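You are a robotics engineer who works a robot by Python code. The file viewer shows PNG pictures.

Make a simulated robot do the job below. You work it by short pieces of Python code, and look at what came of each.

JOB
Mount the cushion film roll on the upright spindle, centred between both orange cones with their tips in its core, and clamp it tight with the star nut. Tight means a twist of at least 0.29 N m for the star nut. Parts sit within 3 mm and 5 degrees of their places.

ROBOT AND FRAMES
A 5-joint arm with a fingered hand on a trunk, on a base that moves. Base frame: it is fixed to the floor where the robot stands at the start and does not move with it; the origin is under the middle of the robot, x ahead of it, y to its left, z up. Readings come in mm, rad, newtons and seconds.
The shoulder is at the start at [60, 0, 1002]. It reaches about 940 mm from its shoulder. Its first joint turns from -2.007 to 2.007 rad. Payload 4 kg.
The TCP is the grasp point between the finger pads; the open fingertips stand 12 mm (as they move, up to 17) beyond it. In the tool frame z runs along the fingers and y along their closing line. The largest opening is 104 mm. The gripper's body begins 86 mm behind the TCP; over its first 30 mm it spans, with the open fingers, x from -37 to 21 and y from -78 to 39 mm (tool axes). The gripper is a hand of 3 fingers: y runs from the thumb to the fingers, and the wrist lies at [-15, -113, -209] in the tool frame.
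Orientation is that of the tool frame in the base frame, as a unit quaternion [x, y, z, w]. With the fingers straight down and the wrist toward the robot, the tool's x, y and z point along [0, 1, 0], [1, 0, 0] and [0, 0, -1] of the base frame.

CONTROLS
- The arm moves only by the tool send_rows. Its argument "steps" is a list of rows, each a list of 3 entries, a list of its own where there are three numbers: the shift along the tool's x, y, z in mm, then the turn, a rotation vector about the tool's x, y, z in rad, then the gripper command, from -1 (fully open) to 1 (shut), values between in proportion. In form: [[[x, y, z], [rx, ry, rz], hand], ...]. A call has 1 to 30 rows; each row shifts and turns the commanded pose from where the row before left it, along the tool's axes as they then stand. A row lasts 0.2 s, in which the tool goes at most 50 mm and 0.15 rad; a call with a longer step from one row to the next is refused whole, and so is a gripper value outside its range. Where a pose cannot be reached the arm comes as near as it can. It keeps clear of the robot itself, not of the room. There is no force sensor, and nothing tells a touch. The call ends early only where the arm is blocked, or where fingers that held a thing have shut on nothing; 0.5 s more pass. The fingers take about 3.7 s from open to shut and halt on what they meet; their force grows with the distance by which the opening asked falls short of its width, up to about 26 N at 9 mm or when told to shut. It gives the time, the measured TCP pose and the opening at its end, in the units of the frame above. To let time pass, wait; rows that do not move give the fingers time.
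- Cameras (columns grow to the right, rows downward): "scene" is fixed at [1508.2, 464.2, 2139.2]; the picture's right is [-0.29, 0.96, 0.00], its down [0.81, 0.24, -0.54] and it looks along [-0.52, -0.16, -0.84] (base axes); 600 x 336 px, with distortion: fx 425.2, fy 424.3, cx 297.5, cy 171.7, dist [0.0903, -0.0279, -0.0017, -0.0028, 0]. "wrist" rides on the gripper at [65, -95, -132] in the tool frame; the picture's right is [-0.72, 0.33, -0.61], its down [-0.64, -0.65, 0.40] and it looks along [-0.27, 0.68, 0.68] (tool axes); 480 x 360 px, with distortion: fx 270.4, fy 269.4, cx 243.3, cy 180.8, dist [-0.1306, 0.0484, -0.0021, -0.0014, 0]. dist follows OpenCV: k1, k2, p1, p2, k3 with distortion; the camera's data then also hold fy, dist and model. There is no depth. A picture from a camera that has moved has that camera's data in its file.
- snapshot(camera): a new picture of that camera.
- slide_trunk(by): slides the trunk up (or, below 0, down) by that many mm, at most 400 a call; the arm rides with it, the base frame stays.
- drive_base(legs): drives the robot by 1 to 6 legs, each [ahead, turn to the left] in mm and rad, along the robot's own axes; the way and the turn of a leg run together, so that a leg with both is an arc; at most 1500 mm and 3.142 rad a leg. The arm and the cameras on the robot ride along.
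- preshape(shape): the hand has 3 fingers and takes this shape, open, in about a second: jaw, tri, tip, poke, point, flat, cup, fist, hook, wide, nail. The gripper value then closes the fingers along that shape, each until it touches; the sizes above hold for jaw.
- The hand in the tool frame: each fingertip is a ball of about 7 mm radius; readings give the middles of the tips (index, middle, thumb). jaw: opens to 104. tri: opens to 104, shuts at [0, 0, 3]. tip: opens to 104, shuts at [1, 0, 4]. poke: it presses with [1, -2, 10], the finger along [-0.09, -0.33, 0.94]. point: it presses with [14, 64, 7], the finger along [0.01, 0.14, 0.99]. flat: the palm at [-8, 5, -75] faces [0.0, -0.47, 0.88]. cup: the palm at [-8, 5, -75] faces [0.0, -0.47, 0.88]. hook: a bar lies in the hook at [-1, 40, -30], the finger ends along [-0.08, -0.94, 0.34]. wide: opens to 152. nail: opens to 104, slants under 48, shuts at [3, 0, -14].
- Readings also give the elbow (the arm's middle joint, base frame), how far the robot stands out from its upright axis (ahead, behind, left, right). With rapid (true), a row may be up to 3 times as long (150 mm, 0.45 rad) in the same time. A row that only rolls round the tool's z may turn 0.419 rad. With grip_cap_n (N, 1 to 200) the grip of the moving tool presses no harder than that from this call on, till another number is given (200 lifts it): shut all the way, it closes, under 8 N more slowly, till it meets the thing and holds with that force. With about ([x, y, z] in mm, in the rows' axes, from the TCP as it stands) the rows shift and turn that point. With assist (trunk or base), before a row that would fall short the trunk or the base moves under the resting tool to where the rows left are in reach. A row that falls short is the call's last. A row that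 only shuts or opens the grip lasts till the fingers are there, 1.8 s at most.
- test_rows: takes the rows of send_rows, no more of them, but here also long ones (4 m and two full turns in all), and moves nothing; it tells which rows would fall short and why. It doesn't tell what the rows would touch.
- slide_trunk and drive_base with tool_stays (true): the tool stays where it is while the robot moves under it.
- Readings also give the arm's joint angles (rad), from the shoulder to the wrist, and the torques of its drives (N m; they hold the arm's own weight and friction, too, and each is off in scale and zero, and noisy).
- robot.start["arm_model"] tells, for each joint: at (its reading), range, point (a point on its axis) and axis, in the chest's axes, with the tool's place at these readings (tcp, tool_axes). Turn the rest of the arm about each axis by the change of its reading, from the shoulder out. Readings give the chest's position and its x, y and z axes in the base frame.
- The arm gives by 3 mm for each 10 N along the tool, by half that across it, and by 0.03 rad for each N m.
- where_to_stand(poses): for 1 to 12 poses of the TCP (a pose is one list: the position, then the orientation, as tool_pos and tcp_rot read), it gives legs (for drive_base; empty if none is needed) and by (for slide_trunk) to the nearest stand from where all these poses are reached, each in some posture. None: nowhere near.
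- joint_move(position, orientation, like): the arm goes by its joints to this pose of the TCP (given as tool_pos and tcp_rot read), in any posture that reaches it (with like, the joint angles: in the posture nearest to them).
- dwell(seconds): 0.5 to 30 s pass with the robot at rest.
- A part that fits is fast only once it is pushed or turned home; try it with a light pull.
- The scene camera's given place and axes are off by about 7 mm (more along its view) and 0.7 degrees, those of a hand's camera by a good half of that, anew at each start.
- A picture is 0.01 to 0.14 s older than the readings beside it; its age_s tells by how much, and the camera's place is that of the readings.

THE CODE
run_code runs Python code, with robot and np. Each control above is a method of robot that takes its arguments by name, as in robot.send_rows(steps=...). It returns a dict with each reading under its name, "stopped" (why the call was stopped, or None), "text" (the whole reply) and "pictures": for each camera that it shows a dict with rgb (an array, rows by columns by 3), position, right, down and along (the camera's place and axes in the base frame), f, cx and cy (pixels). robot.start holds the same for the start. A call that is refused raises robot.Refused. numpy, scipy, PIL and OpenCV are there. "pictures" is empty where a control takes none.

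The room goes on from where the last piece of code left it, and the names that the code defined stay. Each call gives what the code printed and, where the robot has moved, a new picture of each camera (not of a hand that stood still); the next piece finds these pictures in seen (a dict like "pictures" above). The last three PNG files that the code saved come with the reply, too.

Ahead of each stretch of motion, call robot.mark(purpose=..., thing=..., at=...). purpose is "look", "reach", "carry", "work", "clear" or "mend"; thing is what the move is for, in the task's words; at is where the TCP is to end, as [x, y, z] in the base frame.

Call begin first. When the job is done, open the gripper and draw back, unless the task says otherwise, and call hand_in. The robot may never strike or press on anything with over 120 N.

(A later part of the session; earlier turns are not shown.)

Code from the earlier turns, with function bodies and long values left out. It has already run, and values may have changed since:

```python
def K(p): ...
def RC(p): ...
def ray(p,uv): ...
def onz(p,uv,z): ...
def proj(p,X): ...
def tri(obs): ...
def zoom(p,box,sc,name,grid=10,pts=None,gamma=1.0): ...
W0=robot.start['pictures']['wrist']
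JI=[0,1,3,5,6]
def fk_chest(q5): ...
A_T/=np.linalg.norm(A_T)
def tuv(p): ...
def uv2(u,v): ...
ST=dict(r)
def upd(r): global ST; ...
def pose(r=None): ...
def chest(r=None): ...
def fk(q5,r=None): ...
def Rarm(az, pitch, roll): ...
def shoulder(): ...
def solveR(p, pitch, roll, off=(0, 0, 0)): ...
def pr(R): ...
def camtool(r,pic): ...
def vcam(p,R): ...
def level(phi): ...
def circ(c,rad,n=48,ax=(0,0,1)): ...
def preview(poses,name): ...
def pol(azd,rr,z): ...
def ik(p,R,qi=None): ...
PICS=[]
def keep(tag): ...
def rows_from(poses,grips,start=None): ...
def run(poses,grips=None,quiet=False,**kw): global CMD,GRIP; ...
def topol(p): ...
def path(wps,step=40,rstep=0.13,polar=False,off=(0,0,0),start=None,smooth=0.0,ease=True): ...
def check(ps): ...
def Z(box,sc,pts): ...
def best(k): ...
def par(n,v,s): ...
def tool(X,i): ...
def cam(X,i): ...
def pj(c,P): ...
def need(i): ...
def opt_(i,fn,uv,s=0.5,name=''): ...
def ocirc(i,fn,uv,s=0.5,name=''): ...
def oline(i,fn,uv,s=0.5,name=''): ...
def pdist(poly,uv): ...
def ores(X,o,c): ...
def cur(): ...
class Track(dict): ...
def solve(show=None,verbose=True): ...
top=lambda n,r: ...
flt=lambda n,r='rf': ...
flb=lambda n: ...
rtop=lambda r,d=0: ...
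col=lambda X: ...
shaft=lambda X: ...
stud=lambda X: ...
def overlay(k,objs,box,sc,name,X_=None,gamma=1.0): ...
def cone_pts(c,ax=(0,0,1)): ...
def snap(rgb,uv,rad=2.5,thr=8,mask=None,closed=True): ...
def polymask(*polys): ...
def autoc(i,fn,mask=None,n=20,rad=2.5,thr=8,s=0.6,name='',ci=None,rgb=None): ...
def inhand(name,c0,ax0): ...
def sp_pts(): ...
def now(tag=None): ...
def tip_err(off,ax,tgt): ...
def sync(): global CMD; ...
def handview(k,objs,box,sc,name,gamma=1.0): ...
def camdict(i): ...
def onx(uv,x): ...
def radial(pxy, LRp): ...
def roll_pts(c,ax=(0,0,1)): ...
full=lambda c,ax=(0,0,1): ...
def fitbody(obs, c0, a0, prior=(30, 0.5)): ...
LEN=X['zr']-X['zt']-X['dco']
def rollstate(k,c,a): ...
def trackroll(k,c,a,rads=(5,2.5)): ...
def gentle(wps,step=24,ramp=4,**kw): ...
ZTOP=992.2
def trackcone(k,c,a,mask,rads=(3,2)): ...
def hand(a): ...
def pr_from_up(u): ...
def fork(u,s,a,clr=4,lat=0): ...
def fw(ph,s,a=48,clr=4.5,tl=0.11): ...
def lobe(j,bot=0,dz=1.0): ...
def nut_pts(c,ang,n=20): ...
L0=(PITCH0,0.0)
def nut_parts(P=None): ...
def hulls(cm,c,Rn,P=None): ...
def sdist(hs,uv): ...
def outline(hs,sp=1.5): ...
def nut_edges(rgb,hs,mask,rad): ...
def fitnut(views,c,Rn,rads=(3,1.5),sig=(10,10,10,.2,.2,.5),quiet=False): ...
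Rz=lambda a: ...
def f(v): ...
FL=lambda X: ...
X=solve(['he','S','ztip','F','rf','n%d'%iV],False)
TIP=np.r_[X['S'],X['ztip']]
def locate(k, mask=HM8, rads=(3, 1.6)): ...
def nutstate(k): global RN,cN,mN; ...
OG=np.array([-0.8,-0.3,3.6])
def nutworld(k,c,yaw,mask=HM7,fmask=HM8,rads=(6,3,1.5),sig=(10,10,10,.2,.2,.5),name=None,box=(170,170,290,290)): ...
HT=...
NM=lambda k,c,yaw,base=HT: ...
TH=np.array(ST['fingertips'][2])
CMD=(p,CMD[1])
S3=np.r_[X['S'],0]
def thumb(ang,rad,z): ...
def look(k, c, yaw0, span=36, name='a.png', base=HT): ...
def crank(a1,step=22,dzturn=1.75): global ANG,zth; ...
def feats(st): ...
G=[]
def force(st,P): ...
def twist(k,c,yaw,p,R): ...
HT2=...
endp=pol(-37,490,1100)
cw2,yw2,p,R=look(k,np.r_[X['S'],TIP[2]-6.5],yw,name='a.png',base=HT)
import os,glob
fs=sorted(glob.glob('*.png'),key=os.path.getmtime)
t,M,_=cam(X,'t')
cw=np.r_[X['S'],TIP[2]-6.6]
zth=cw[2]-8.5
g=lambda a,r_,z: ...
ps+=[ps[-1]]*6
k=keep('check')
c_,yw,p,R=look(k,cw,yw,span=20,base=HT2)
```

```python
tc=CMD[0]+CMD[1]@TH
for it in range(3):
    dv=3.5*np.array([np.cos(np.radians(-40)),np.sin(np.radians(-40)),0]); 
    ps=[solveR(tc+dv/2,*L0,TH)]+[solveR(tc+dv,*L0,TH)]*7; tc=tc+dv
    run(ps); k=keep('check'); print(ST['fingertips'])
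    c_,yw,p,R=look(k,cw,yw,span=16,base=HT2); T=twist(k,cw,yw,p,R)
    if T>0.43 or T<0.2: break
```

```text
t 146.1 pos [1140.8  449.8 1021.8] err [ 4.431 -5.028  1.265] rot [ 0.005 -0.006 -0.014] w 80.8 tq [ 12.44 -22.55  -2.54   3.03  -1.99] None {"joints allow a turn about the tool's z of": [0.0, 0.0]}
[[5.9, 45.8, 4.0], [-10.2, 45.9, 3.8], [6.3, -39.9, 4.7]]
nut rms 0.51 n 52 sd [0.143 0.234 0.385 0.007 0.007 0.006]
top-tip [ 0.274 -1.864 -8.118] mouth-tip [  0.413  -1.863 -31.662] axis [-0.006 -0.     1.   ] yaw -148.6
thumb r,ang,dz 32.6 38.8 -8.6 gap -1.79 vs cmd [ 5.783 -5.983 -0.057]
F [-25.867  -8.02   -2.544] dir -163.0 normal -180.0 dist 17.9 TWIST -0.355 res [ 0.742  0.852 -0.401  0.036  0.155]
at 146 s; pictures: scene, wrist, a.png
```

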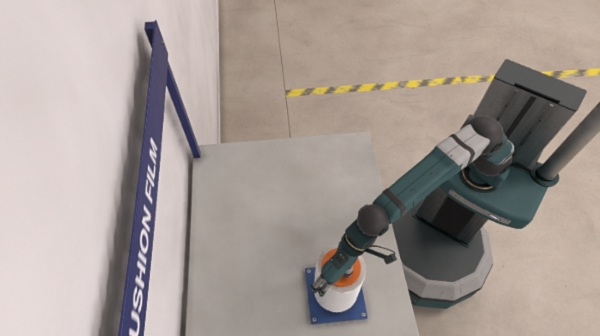

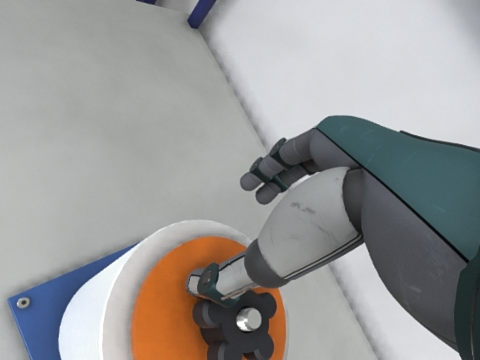

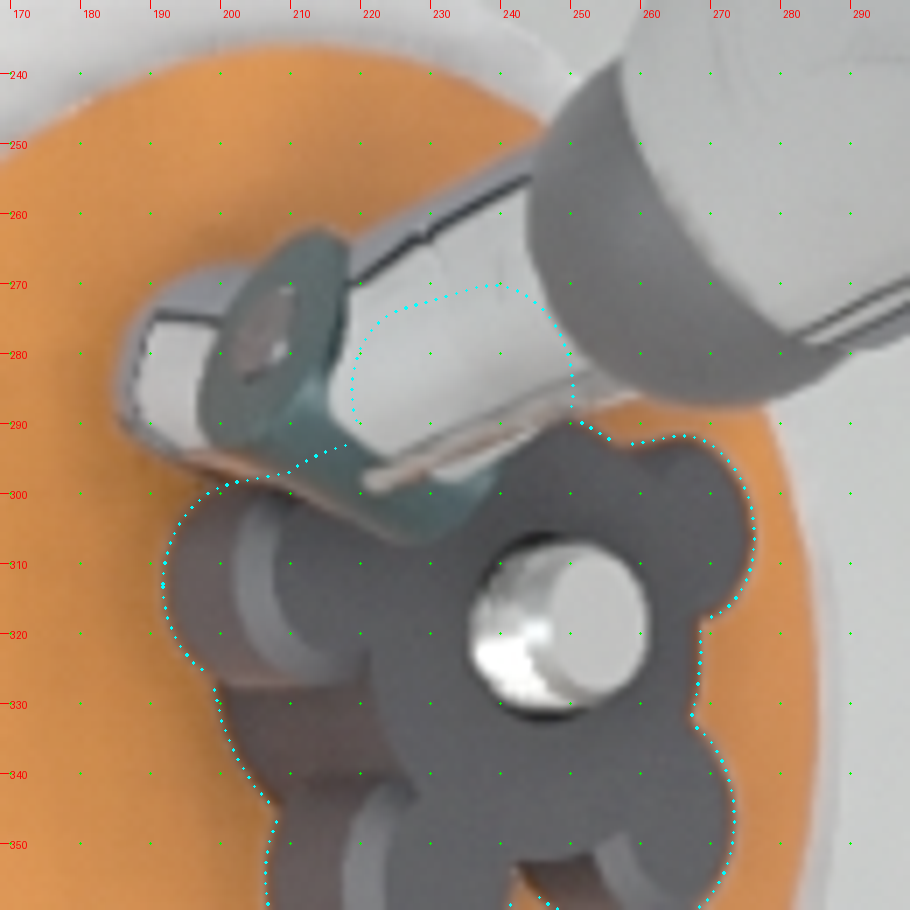

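```python
kb=keep('odd2'); print('change',np.abs(kb['w']['rgb'].astype(int)-PICS[-2]['w']['rgb'])[260:360,180:290].mean(),kb['w']['position']-PICS[-2]['w']['position'])
c_,yw,p,R=look(kb,cw,yw,span=16,base=HT2|polymask([(183,290),(190,266),(214,260),(250,245),(240,310)]),name='b.png')
robot.mark(purpose='mend',thing='star nut',at=thumb(33,30,zth)[0].tolist())
ps=[thumb(52,27,zth),thumb(40,30,zth),thumb(33,30.5,zth)]; run(ps); ANG=33; k=keep('unload'); print(ST['fingertips'])
c_,yw,p,R=look(k,cw,yw,span=20,base=HT2); T=twist(k,cw,yw,p,R)
```

```text
change 6.843484848484849 [0. 0. 0.]
nut rms 0.52 n 52 sd [0.14  0.235 0.383 0.007 0.007 0.006]
top-tip [ 0.29  -1.919 -8.128] mouth-tip [  0.425  -1.921 -31.672] axis [-0.006  0.     1.   ] yaw -148.7
thumb r,ang,dz 32.6 38.9 -8.5 gap -1.8 vs cmd [ 5.809 -5.983  0.013]
t 147.2 pos [1151.5  445.3 1019.5] err [-1.031 -2.96  -1.035] rot [ 0.006  0.001 -0.013] w 80.8 tq [  6.78 -27.86  -8.06   0.02  -1.09] None {"joints allow a turn about the tool's z of": [0.0, 0.0]}
[[5.9, 45.8, 4.0], [-10.2, 45.9, 3.8], [-3.7, -50.0, 0.5]]
nut rms 0.13 n 51 sd [0.092 0.164 0.307 0.007 0.007 0.004]
top-tip [ 0.025 -0.152 -6.46 ] mouth-tip [ -0.025   0.062 -30.004] axis [ 0.002 -0.009  1.   ] yaw -143.8
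thumb r,ang,dz 25.3 30.8 -6.6 gap -0.13 vs cmd [ 0.062 -3.016 -0.725]
F [-10.692  -7.67    3.763] dir -144.0 normal -98.0 dist 12.9 TWIST 0.078 res [ 0.993  1.411 -0.76   0.048  0.221]
at 147 s; pictures: scene, wrist, b.png, a.png
```

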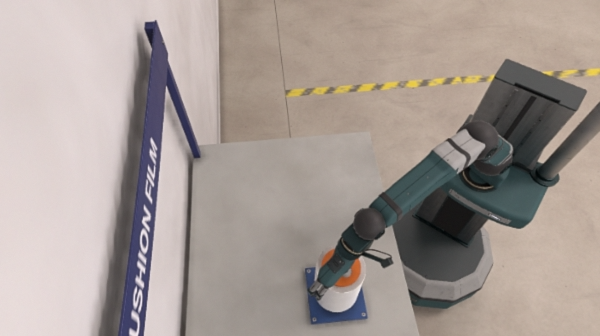

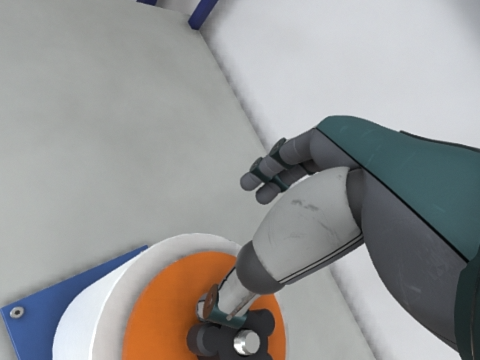

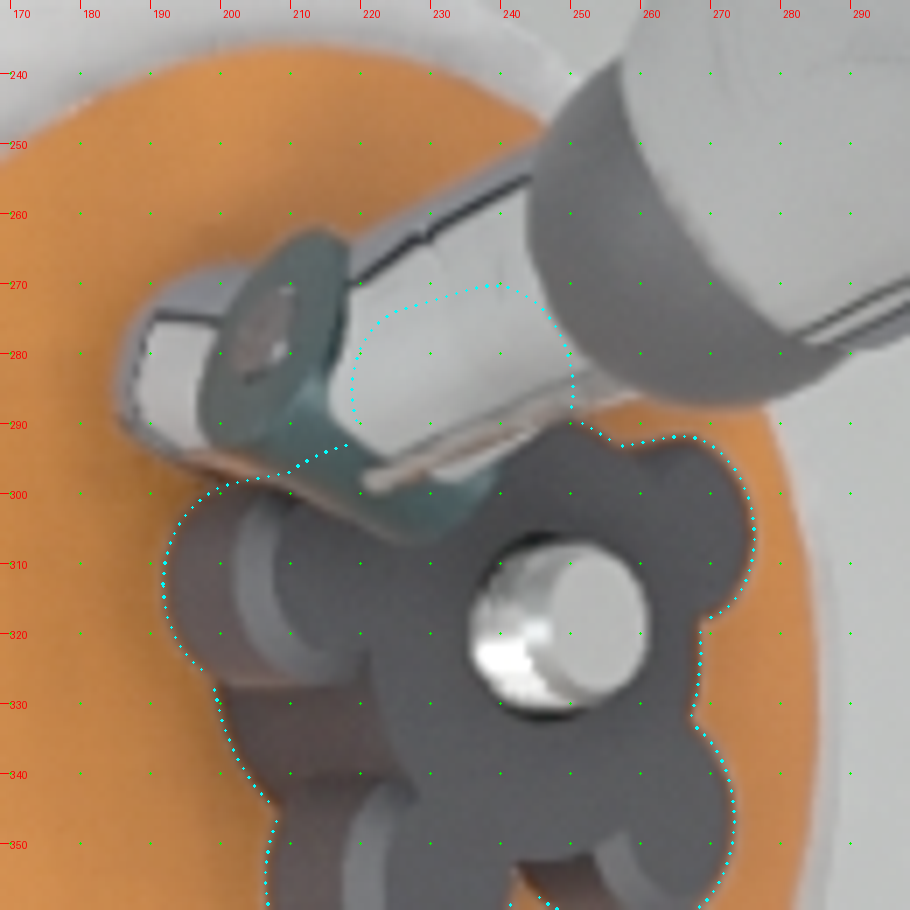

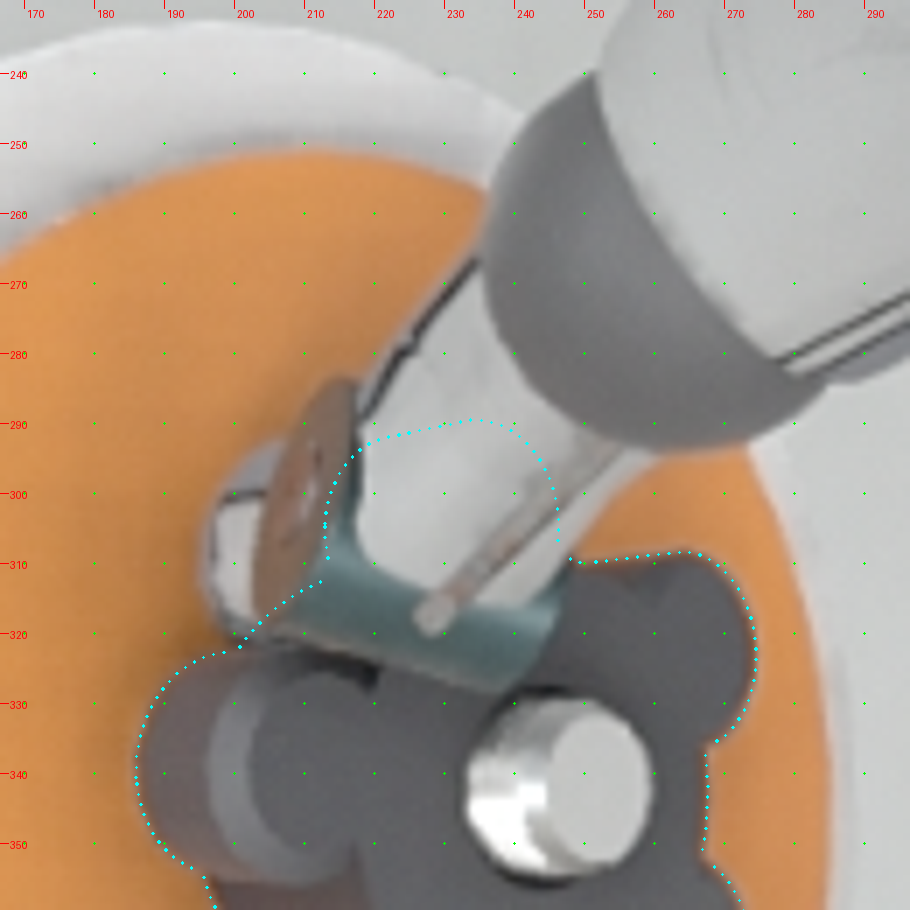

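```python
ps=[thumb(35,35,zth+3),thumb(35,38,zth+14),thumb(40,38,zth+32)]; run(ps); k=keep('lifted'); print(ST['fingertips'])
ps=path([(cw+[0,0,26],*L0)],off=OG,step=22); run(ps,-0.6); k=keep('overN2'); print(ST['fingertips'])
c_,yw,p,R=look(k,cw,yw,span=30,base=HT)
```

```text
t 148.3 pos [1156.9  456.6 1052.6] err [ 0.459 -0.005  0.065] rot [ 0.002  0.001 -0.001] w 80.6 tq [  0.51 -23.56  -8.22  -0.46   0.02] None {"joints allow a turn about the tool's z of": [0.0, 0.0]}
[[5.9, 45.8, 4.0], [-10.2, 45.9, 3.8], [0.4, -51.1, 2.8]]
t 149.7 pos [1088.   461.7 1054.5] err [-1.319  1.777 -1.035] rot [0.002 0.001 0.   ] w 82.4 tq [  0.04 -19.66  -8.25  -0.47   0.  ] None {"joints allow a turn about the tool's z of": [0.0, 0.0]}
[[5.9, 48.5, 4.1], [-10.8, 49.3, 4.1], [-0.2, -50.1, 3.1]]
nut rms 0.1 n 113 sd [0.081 0.128 0.239 0.005 0.005 0.003]
top-tip [ 0.092  0.003 -6.73 ] mouth-tip [  0.074   0.015 -30.274] axis [ 0.001 -0.001  1.   ] yaw -143.7
thumb r,ang,dz 51.0 139.7 27.1 gap -0.4 vs cmd [-0.251  1.49   0.319]
at 150 s; pictures: scene, wrist, a.png
```

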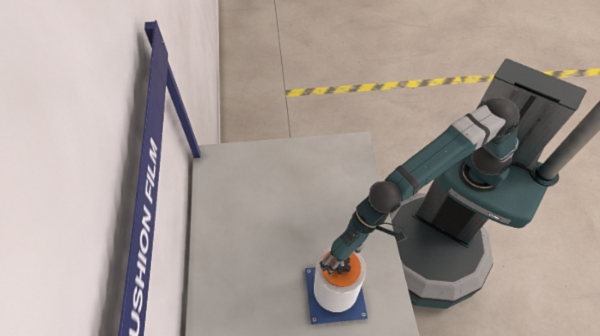

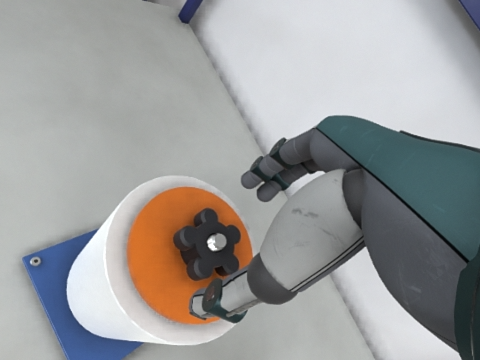

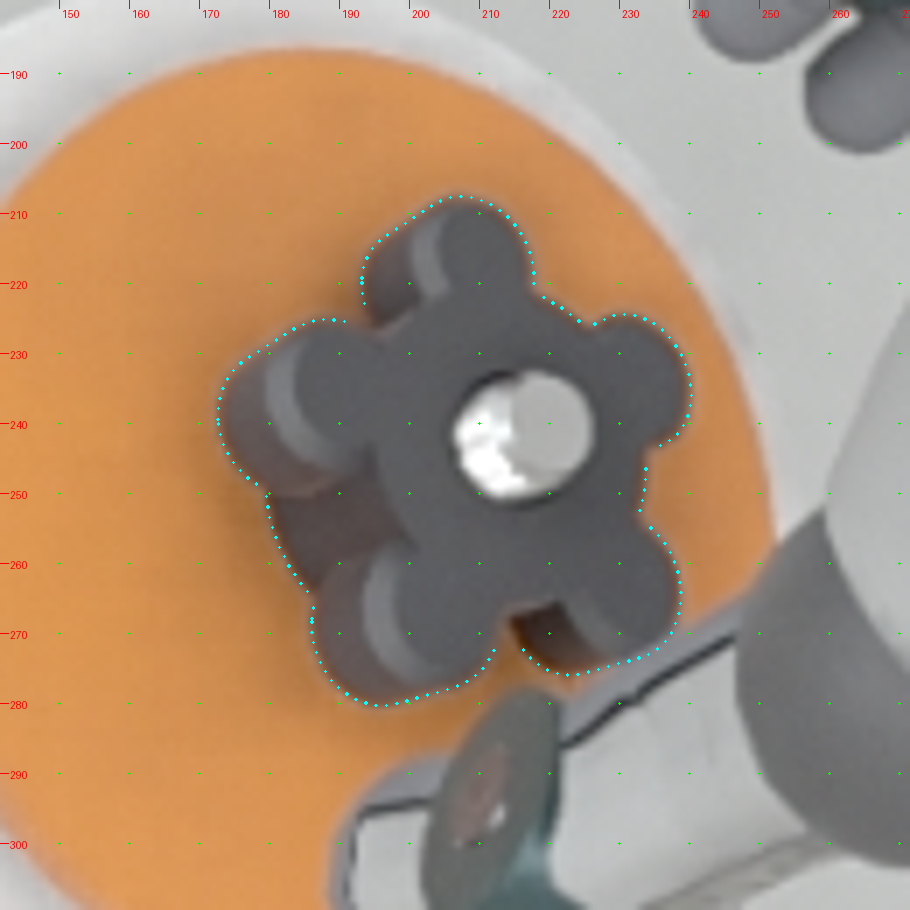

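```python
def lev(deg): P=level(np.radians(abs(deg))) if deg else L0; return (P[0],np.sign(deg)*P[1])
CMD=(p,CMD[1]); cw=np.r_[X['S'],TIP[2]-6.73]; gT=cw-[0,0,7.8]; OG2=np.array([-1.0,-0.3,3.6])
robot.mark(purpose='mend',thing='star nut',at=gT.tolist())
ps=path([(gT+[0,0,12],*lev(-12)),(gT,*lev(-12))],off=OG2,step=12,rstep=0.12); run(ps,-0.4)
run([CMD],1.0,grip_cap_n=200); k=keep('grip2'); print(ST['fingertips'])
HG=polymask([(197,282),(204,256),(228,252),(254,250),(263,248),(272,222),(300,182),(480,148),(480,360),(280,304),(238,304)],[(234,192),(243,182),(280,135),(325,115),(330,180),(280,202),(264,216),(250,212),(242,203)])
c_,yw,p,R=look(k,cw,yw,span=20,base=HG); print(force(ST,gT))
```

```text
t 151.1 pos [1088.8  462.6 1021.9] err [-0.707  1.625  0.581] rot [0.001 0.004 0.002] w 72.6 tq [ -0.5  -19.59  -8.1   -0.64   0.12] None {"joints allow a turn about the tool's z of": [0.0, 0.0]}
t 153.4 pos [1089.8  461.3 1021.3] err [ 0.293  0.325 -0.019] rot [0.001 0.004 0.002] w 39.8 tq [ -1.14 -20.54  -8.62  -0.57   0.2 ] None {"joints allow a turn about the tool's z of": [0.0, 0.0]}
[[5.1, 30.8, 4.2], [-11.4, 22.8, 4.2], [-2.1, -32.2, 3.6]]
nut rms 0.12 n 56 sd [0.125 0.175 0.245 0.006 0.006 0.004]
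top-tip [ 0.081  0.086 -6.465] mouth-tip [  0.061   0.02  -30.01 ] axis [0.001 0.003 1.   ] yaw -143.7
thumb r,ang,dz 31.5 157.6 -7.1 gap -0.14 vs cmd [1.029 1.258 0.598]
(array([0.905, 1.689, 0.986]), array([-0.133, -0.265,  0.168, -0.009, -0.053]))
at 153 s; pictures: scene, wrist, a.png
```

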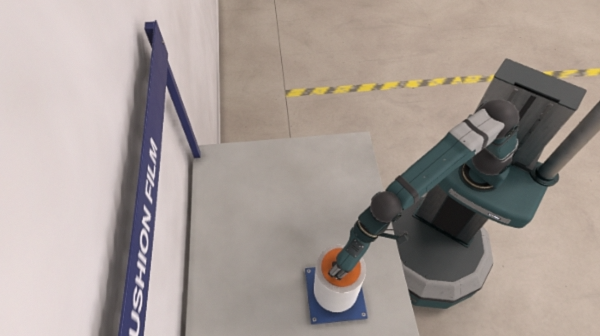

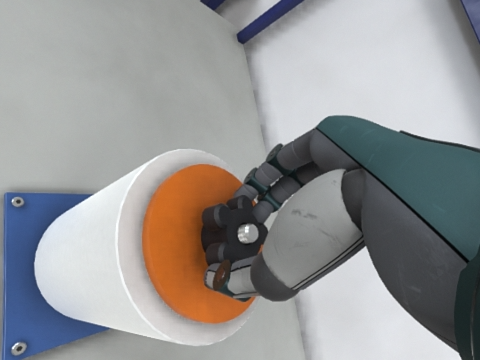

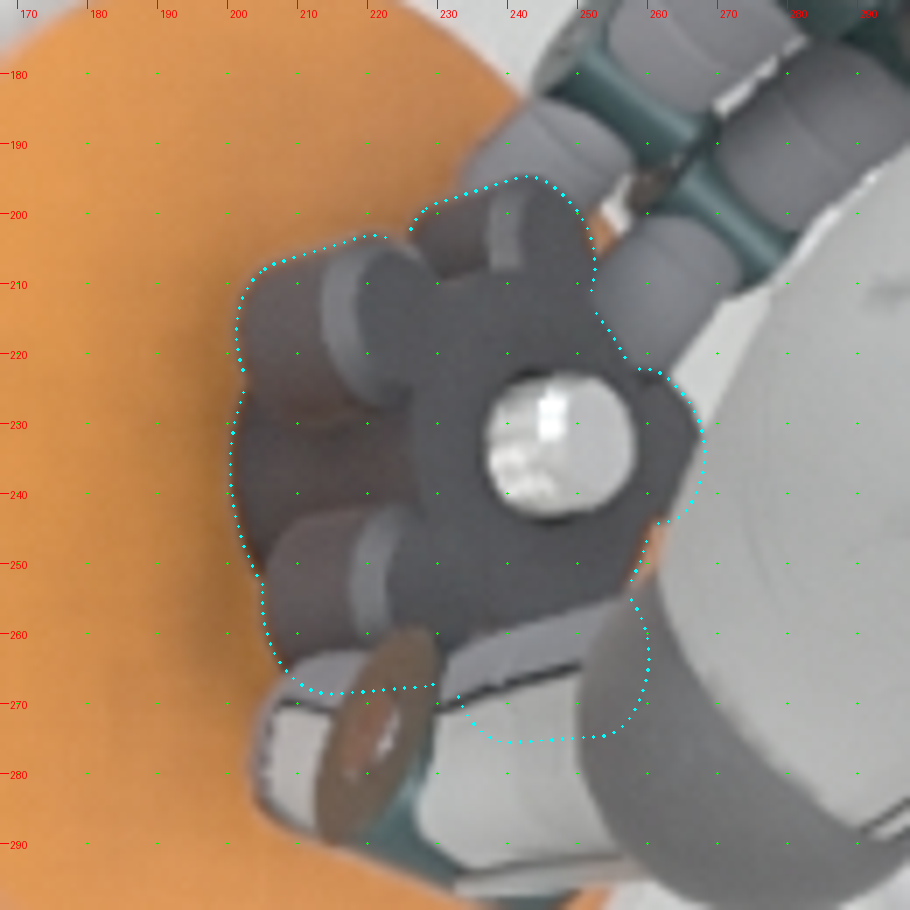

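```python
def wrench(st,P):
    q=np.array(st['joint angles'])[JI]; p,R,pts=fk(q,st); a=R@A_T; n=np.cross([0,0,1],a);n/=np.linalg.norm(n); AX=np.array([[0,0,-1],n,n,n,a])
    J=np.c_[[np.cross(ax,P-pt)/1000 for ax,pt in zip(AX,pts)],AX@[0,0,-1],AX@R[:,1],AX@R[:,0]]
    t=np.array(st['joint torques'])[JI]-[np.dot(f,g) for f,g in zip(feats(st),G)]; w=1/np.array([.5,.9,.5,.1,.06])
    A=np.vstack([J*w[:,None],[0,0,0,0,1/.15,0],[0,0,0,0,0,1/.15]]); x=np.linalg.lstsq(A,np.r_[t*w,0,0],rcond=None)[0]
    print('F',x[:3],'twist',x[3].round(3),'+-',np.sqrt(np.linalg.inv(A.T@A)[3,3]).round(2)); return x[3]
PH=-12
for tgt in (2,7,12):
    ps=[solveR(gT,*lev(a),OG2) for a in np.linspace(PH,tgt,int(np.ceil((tgt-PH)/2.5))+1)[1:]]; PH=tgt
    run(ps); k=keep('tight'); print(ST['fingertips']); c_,yw,p,R=look(k,cw,yw-4,span=16,base=HG); T=wrench(ST,gT)
    if yw<-155 or T>0.8 or ST['stopped']: break
```

```text
t 155.1 pos [1091.6  462.7 1020.5] err [ 2.212  2.758 -1.138] rot [-0.006  0.006  0.016] w 37.4 tq [  0.06 -19.67  -7.24  -0.05   0.88] None {"joints allow a turn about the tool's z of": [0.0, 0.0]}
[[5.9, 27.4, 4.0], [-10.7, 24.2, 3.6], [-7.8, -32.9, 2.3]]
nut rms 0.14 n 48 sd [0.112 0.181 0.318 0.006 0.006 0.004]
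top-tip [ 0.088  0.066 -6.729] mouth-tip [  0.06    0.026 -30.274] axis [0.001 0.002 1.   ] yaw -152.6
thumb r,ang,dz 31.9 145.8 -5.7 gap -0.4 vs cmd [2.998 2.099 0.851]
F [-0.518  2.123 -0.934] twist 1.014 +- 0.13
at 155 s; pictures: scene, wrist, a.png
```

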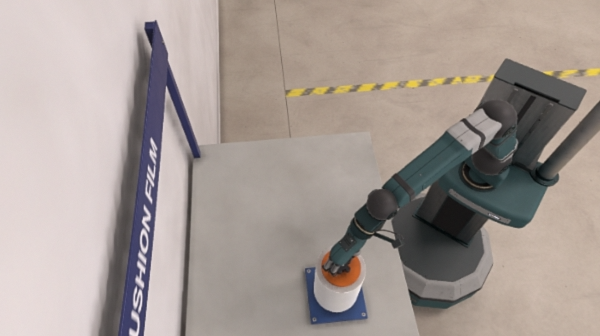

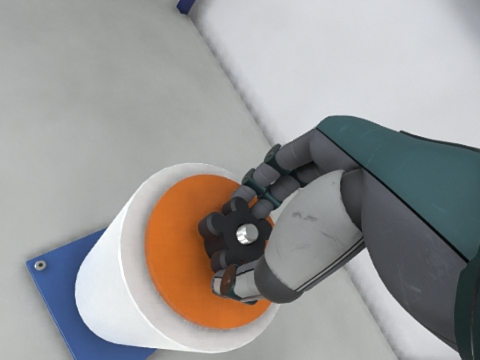

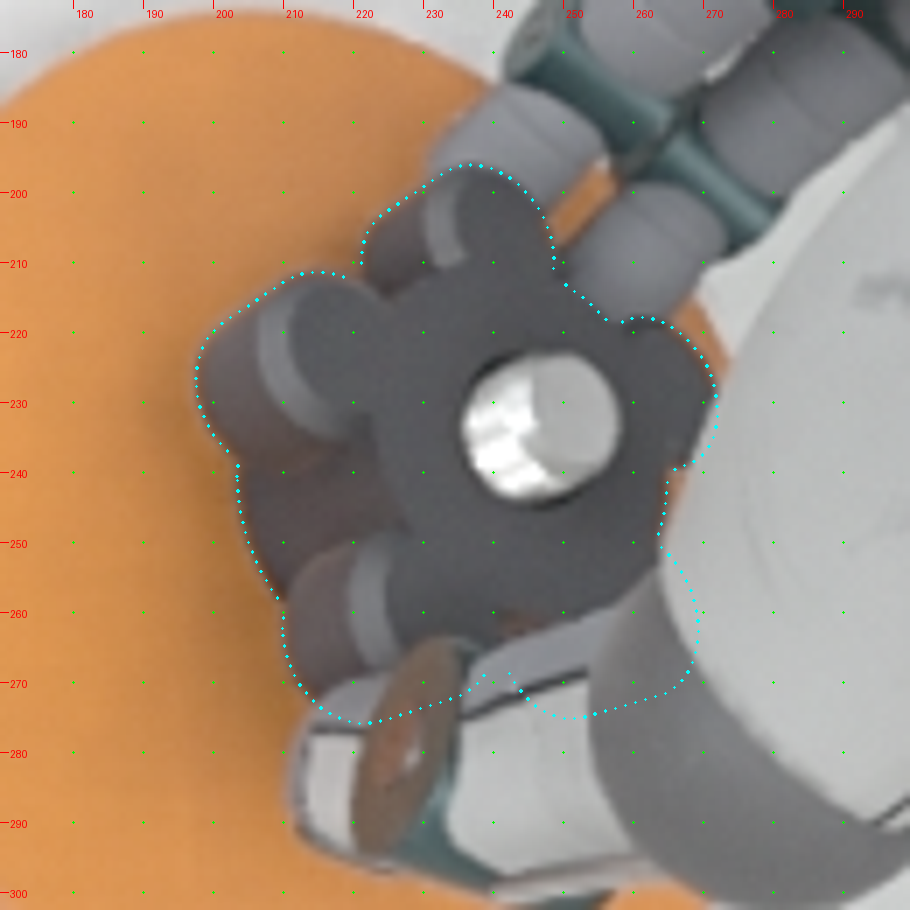

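```python
endp=pol(-37,470,1110)
robot.mark(purpose='clear',thing='star nut',at=endp.tolist())
run([CMD],-0.6); print(ST['fingertips'])
if ST['grip_width']<72: run([CMD],-0.6); print(ST['fingertips'])
ps=path([(gT+[0,0,42],*L0),(endp,*L0)],off=OG2,step=32,smooth=0.3); check(ps)
run(ps[:3]); k=keep('final1'); c_,yw,p,R=look(k,cw,yw,span=30,base=HT)
run(ps[3:],-1.0); k=keep('final2')
overlay(k,[circ(X['F'],55,72),circ(np.r_[X['S'],ZTOP],X['rr'],90),circ(np.r_[X['S'],ZTOP-LEN],X['rr'],90)]+nut_pts(cw,np.radians(yw)),(100,100,300,280),6,'b.png')
zoom(k['s'],(290,230,400,336),9,'c.png',0)
```

```text
t 156.4 pos [1090.2  459.7 1021.4] err [ 0.812 -0.242 -0.238] rot [0.002 0.005 0.001] w 84.4 tq [ -0.12 -20.48  -8.08  -0.51   0.05] None {"joints allow a turn about the tool's z of": [0.0, 0.0]}
[[6.0, 49.0, 3.9], [-10.8, 48.8, 3.6], [-0.9, -49.6, 2.8]]
8 rows; worst 0.04 qmin [ 0.344 -0.107  1.447  0.646  0.   ] qmax [0.347 0.361 1.84  0.763 0.039]
t 157.5 pos [1065.5  476.7 1072.3] err [-0.053 -2.037 -1.423] rot [-0.002  0.004  0.005] w 83.8 tq [ -0.1  -18.46  -8.34  -0.48   0.03] None {"joints allow a turn about the tool's z of": [0.0, 0.0]}
nut rms 0.41 n 127 sd [0.103 0.196 0.311 0.005 0.005 0.003]
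top-tip [ 1.553 -1.672 -8.636] mouth-tip [  1.56   -1.601 -32.181] axis [-0.    -0.003  1.   ] yaw -154.5
thumb r,ang,dz 77.9 141.6 45.2 gap -2.31 vs cmd [ 2.671 -3.988 -1.803]
t 158.8 pos [ 971.5  552.2 1113.5] err [ 0.096 -0.065 -0.1  ] rot [-0.001  0.002  0.006] w 97.1 tq [-0.26 -9.77 -8.3  -0.5   0.1 ] None {"joints allow a turn about the tool's z of": [0.0, 0.0]}
at 160 s; pictures: scene, wrist, a.png, b.png, c.png
```

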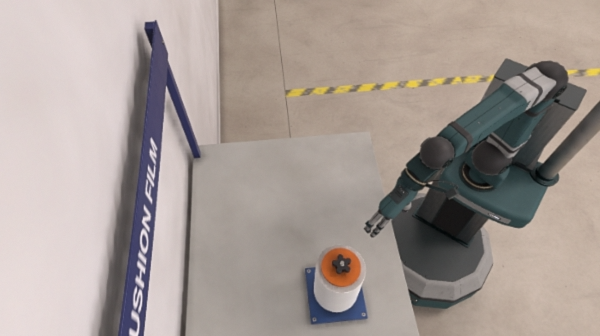

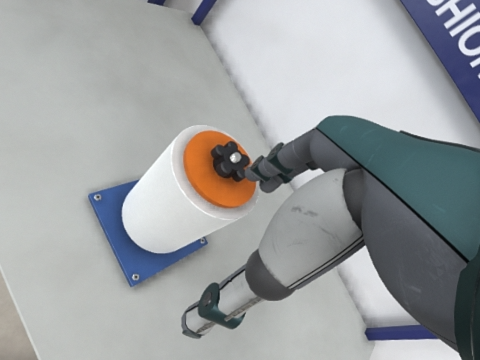

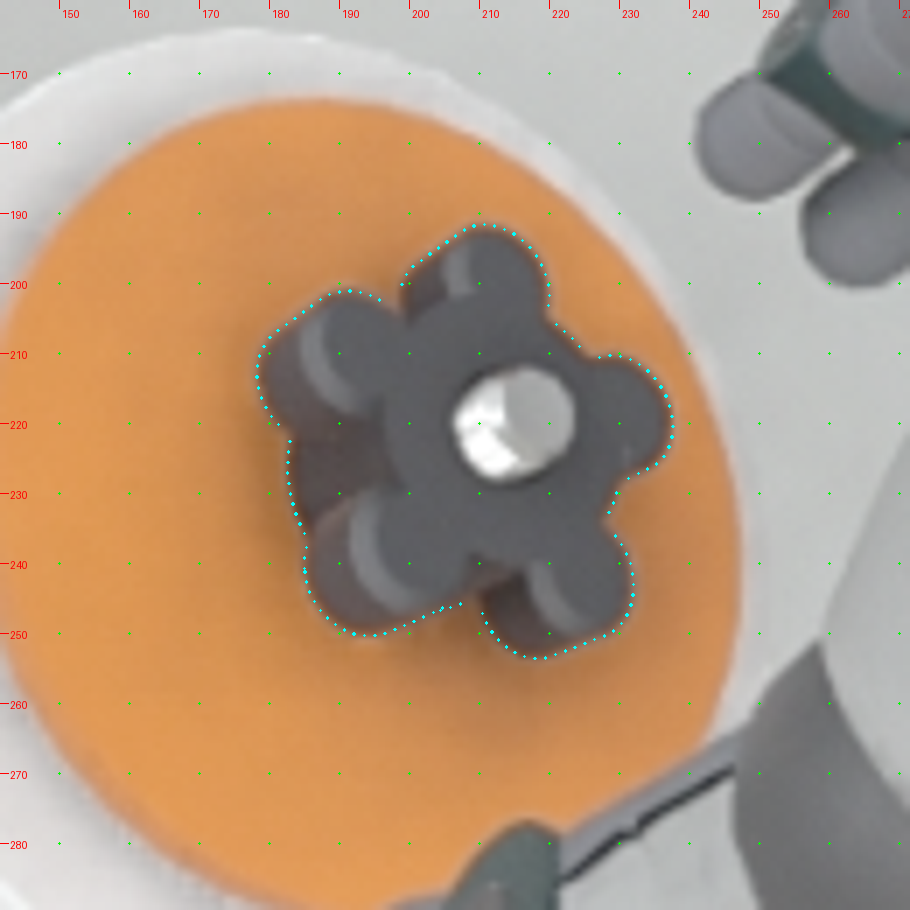

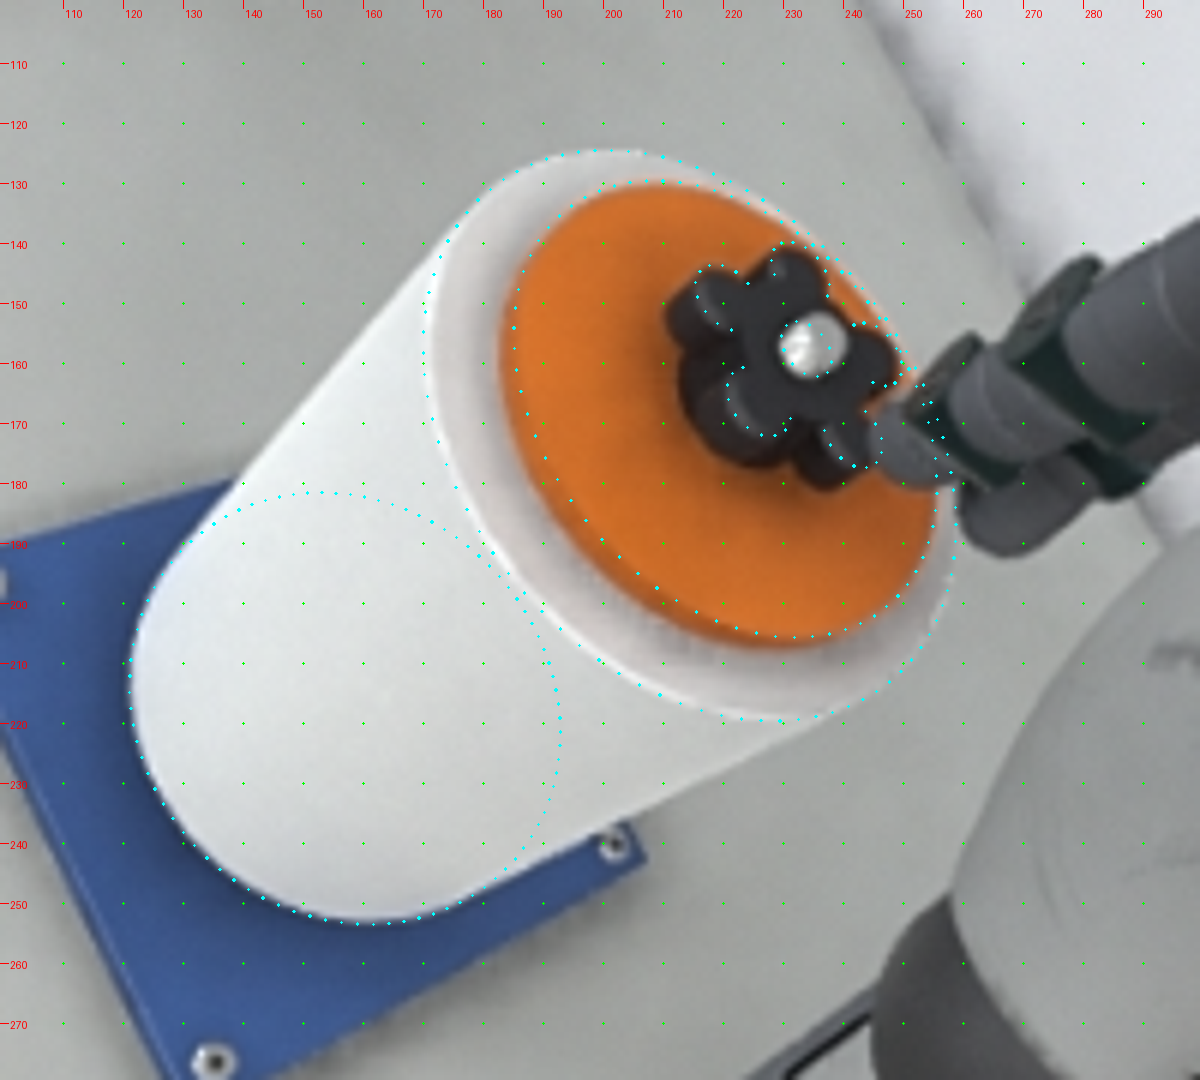

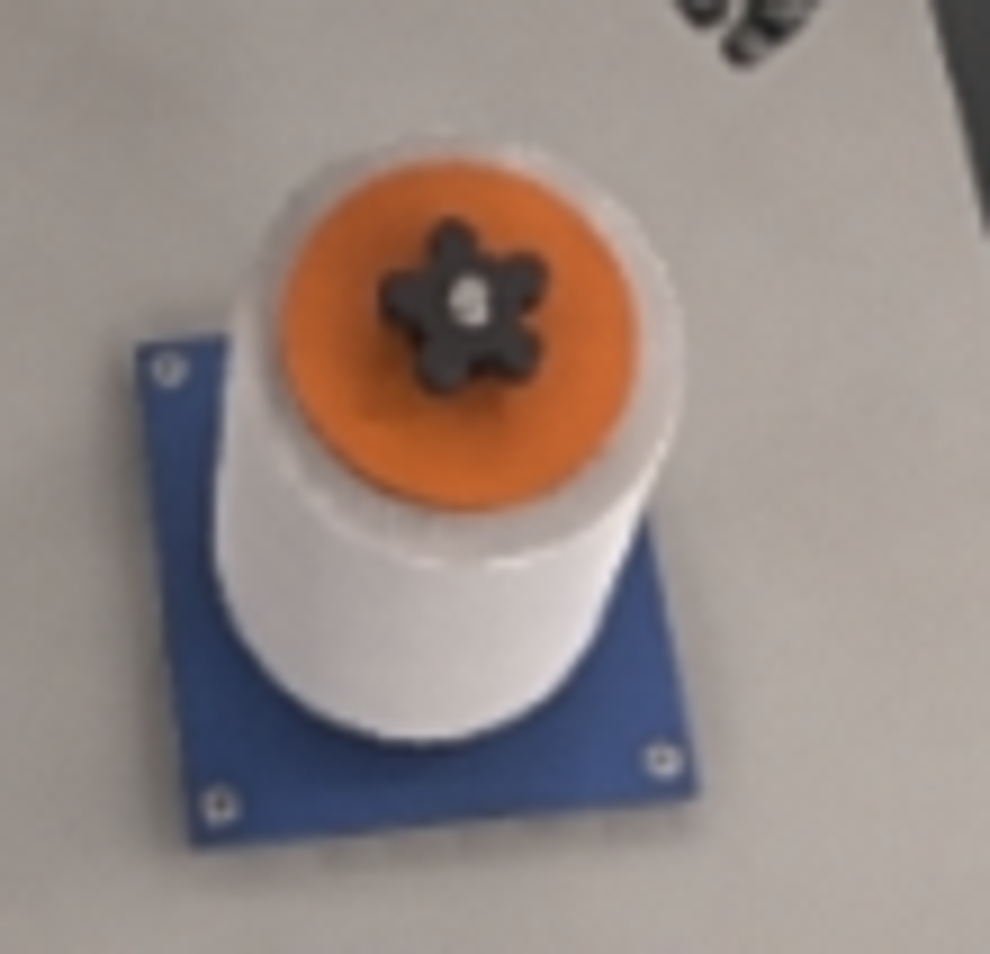

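Request:
hand_in()

```text
Handed in.
```

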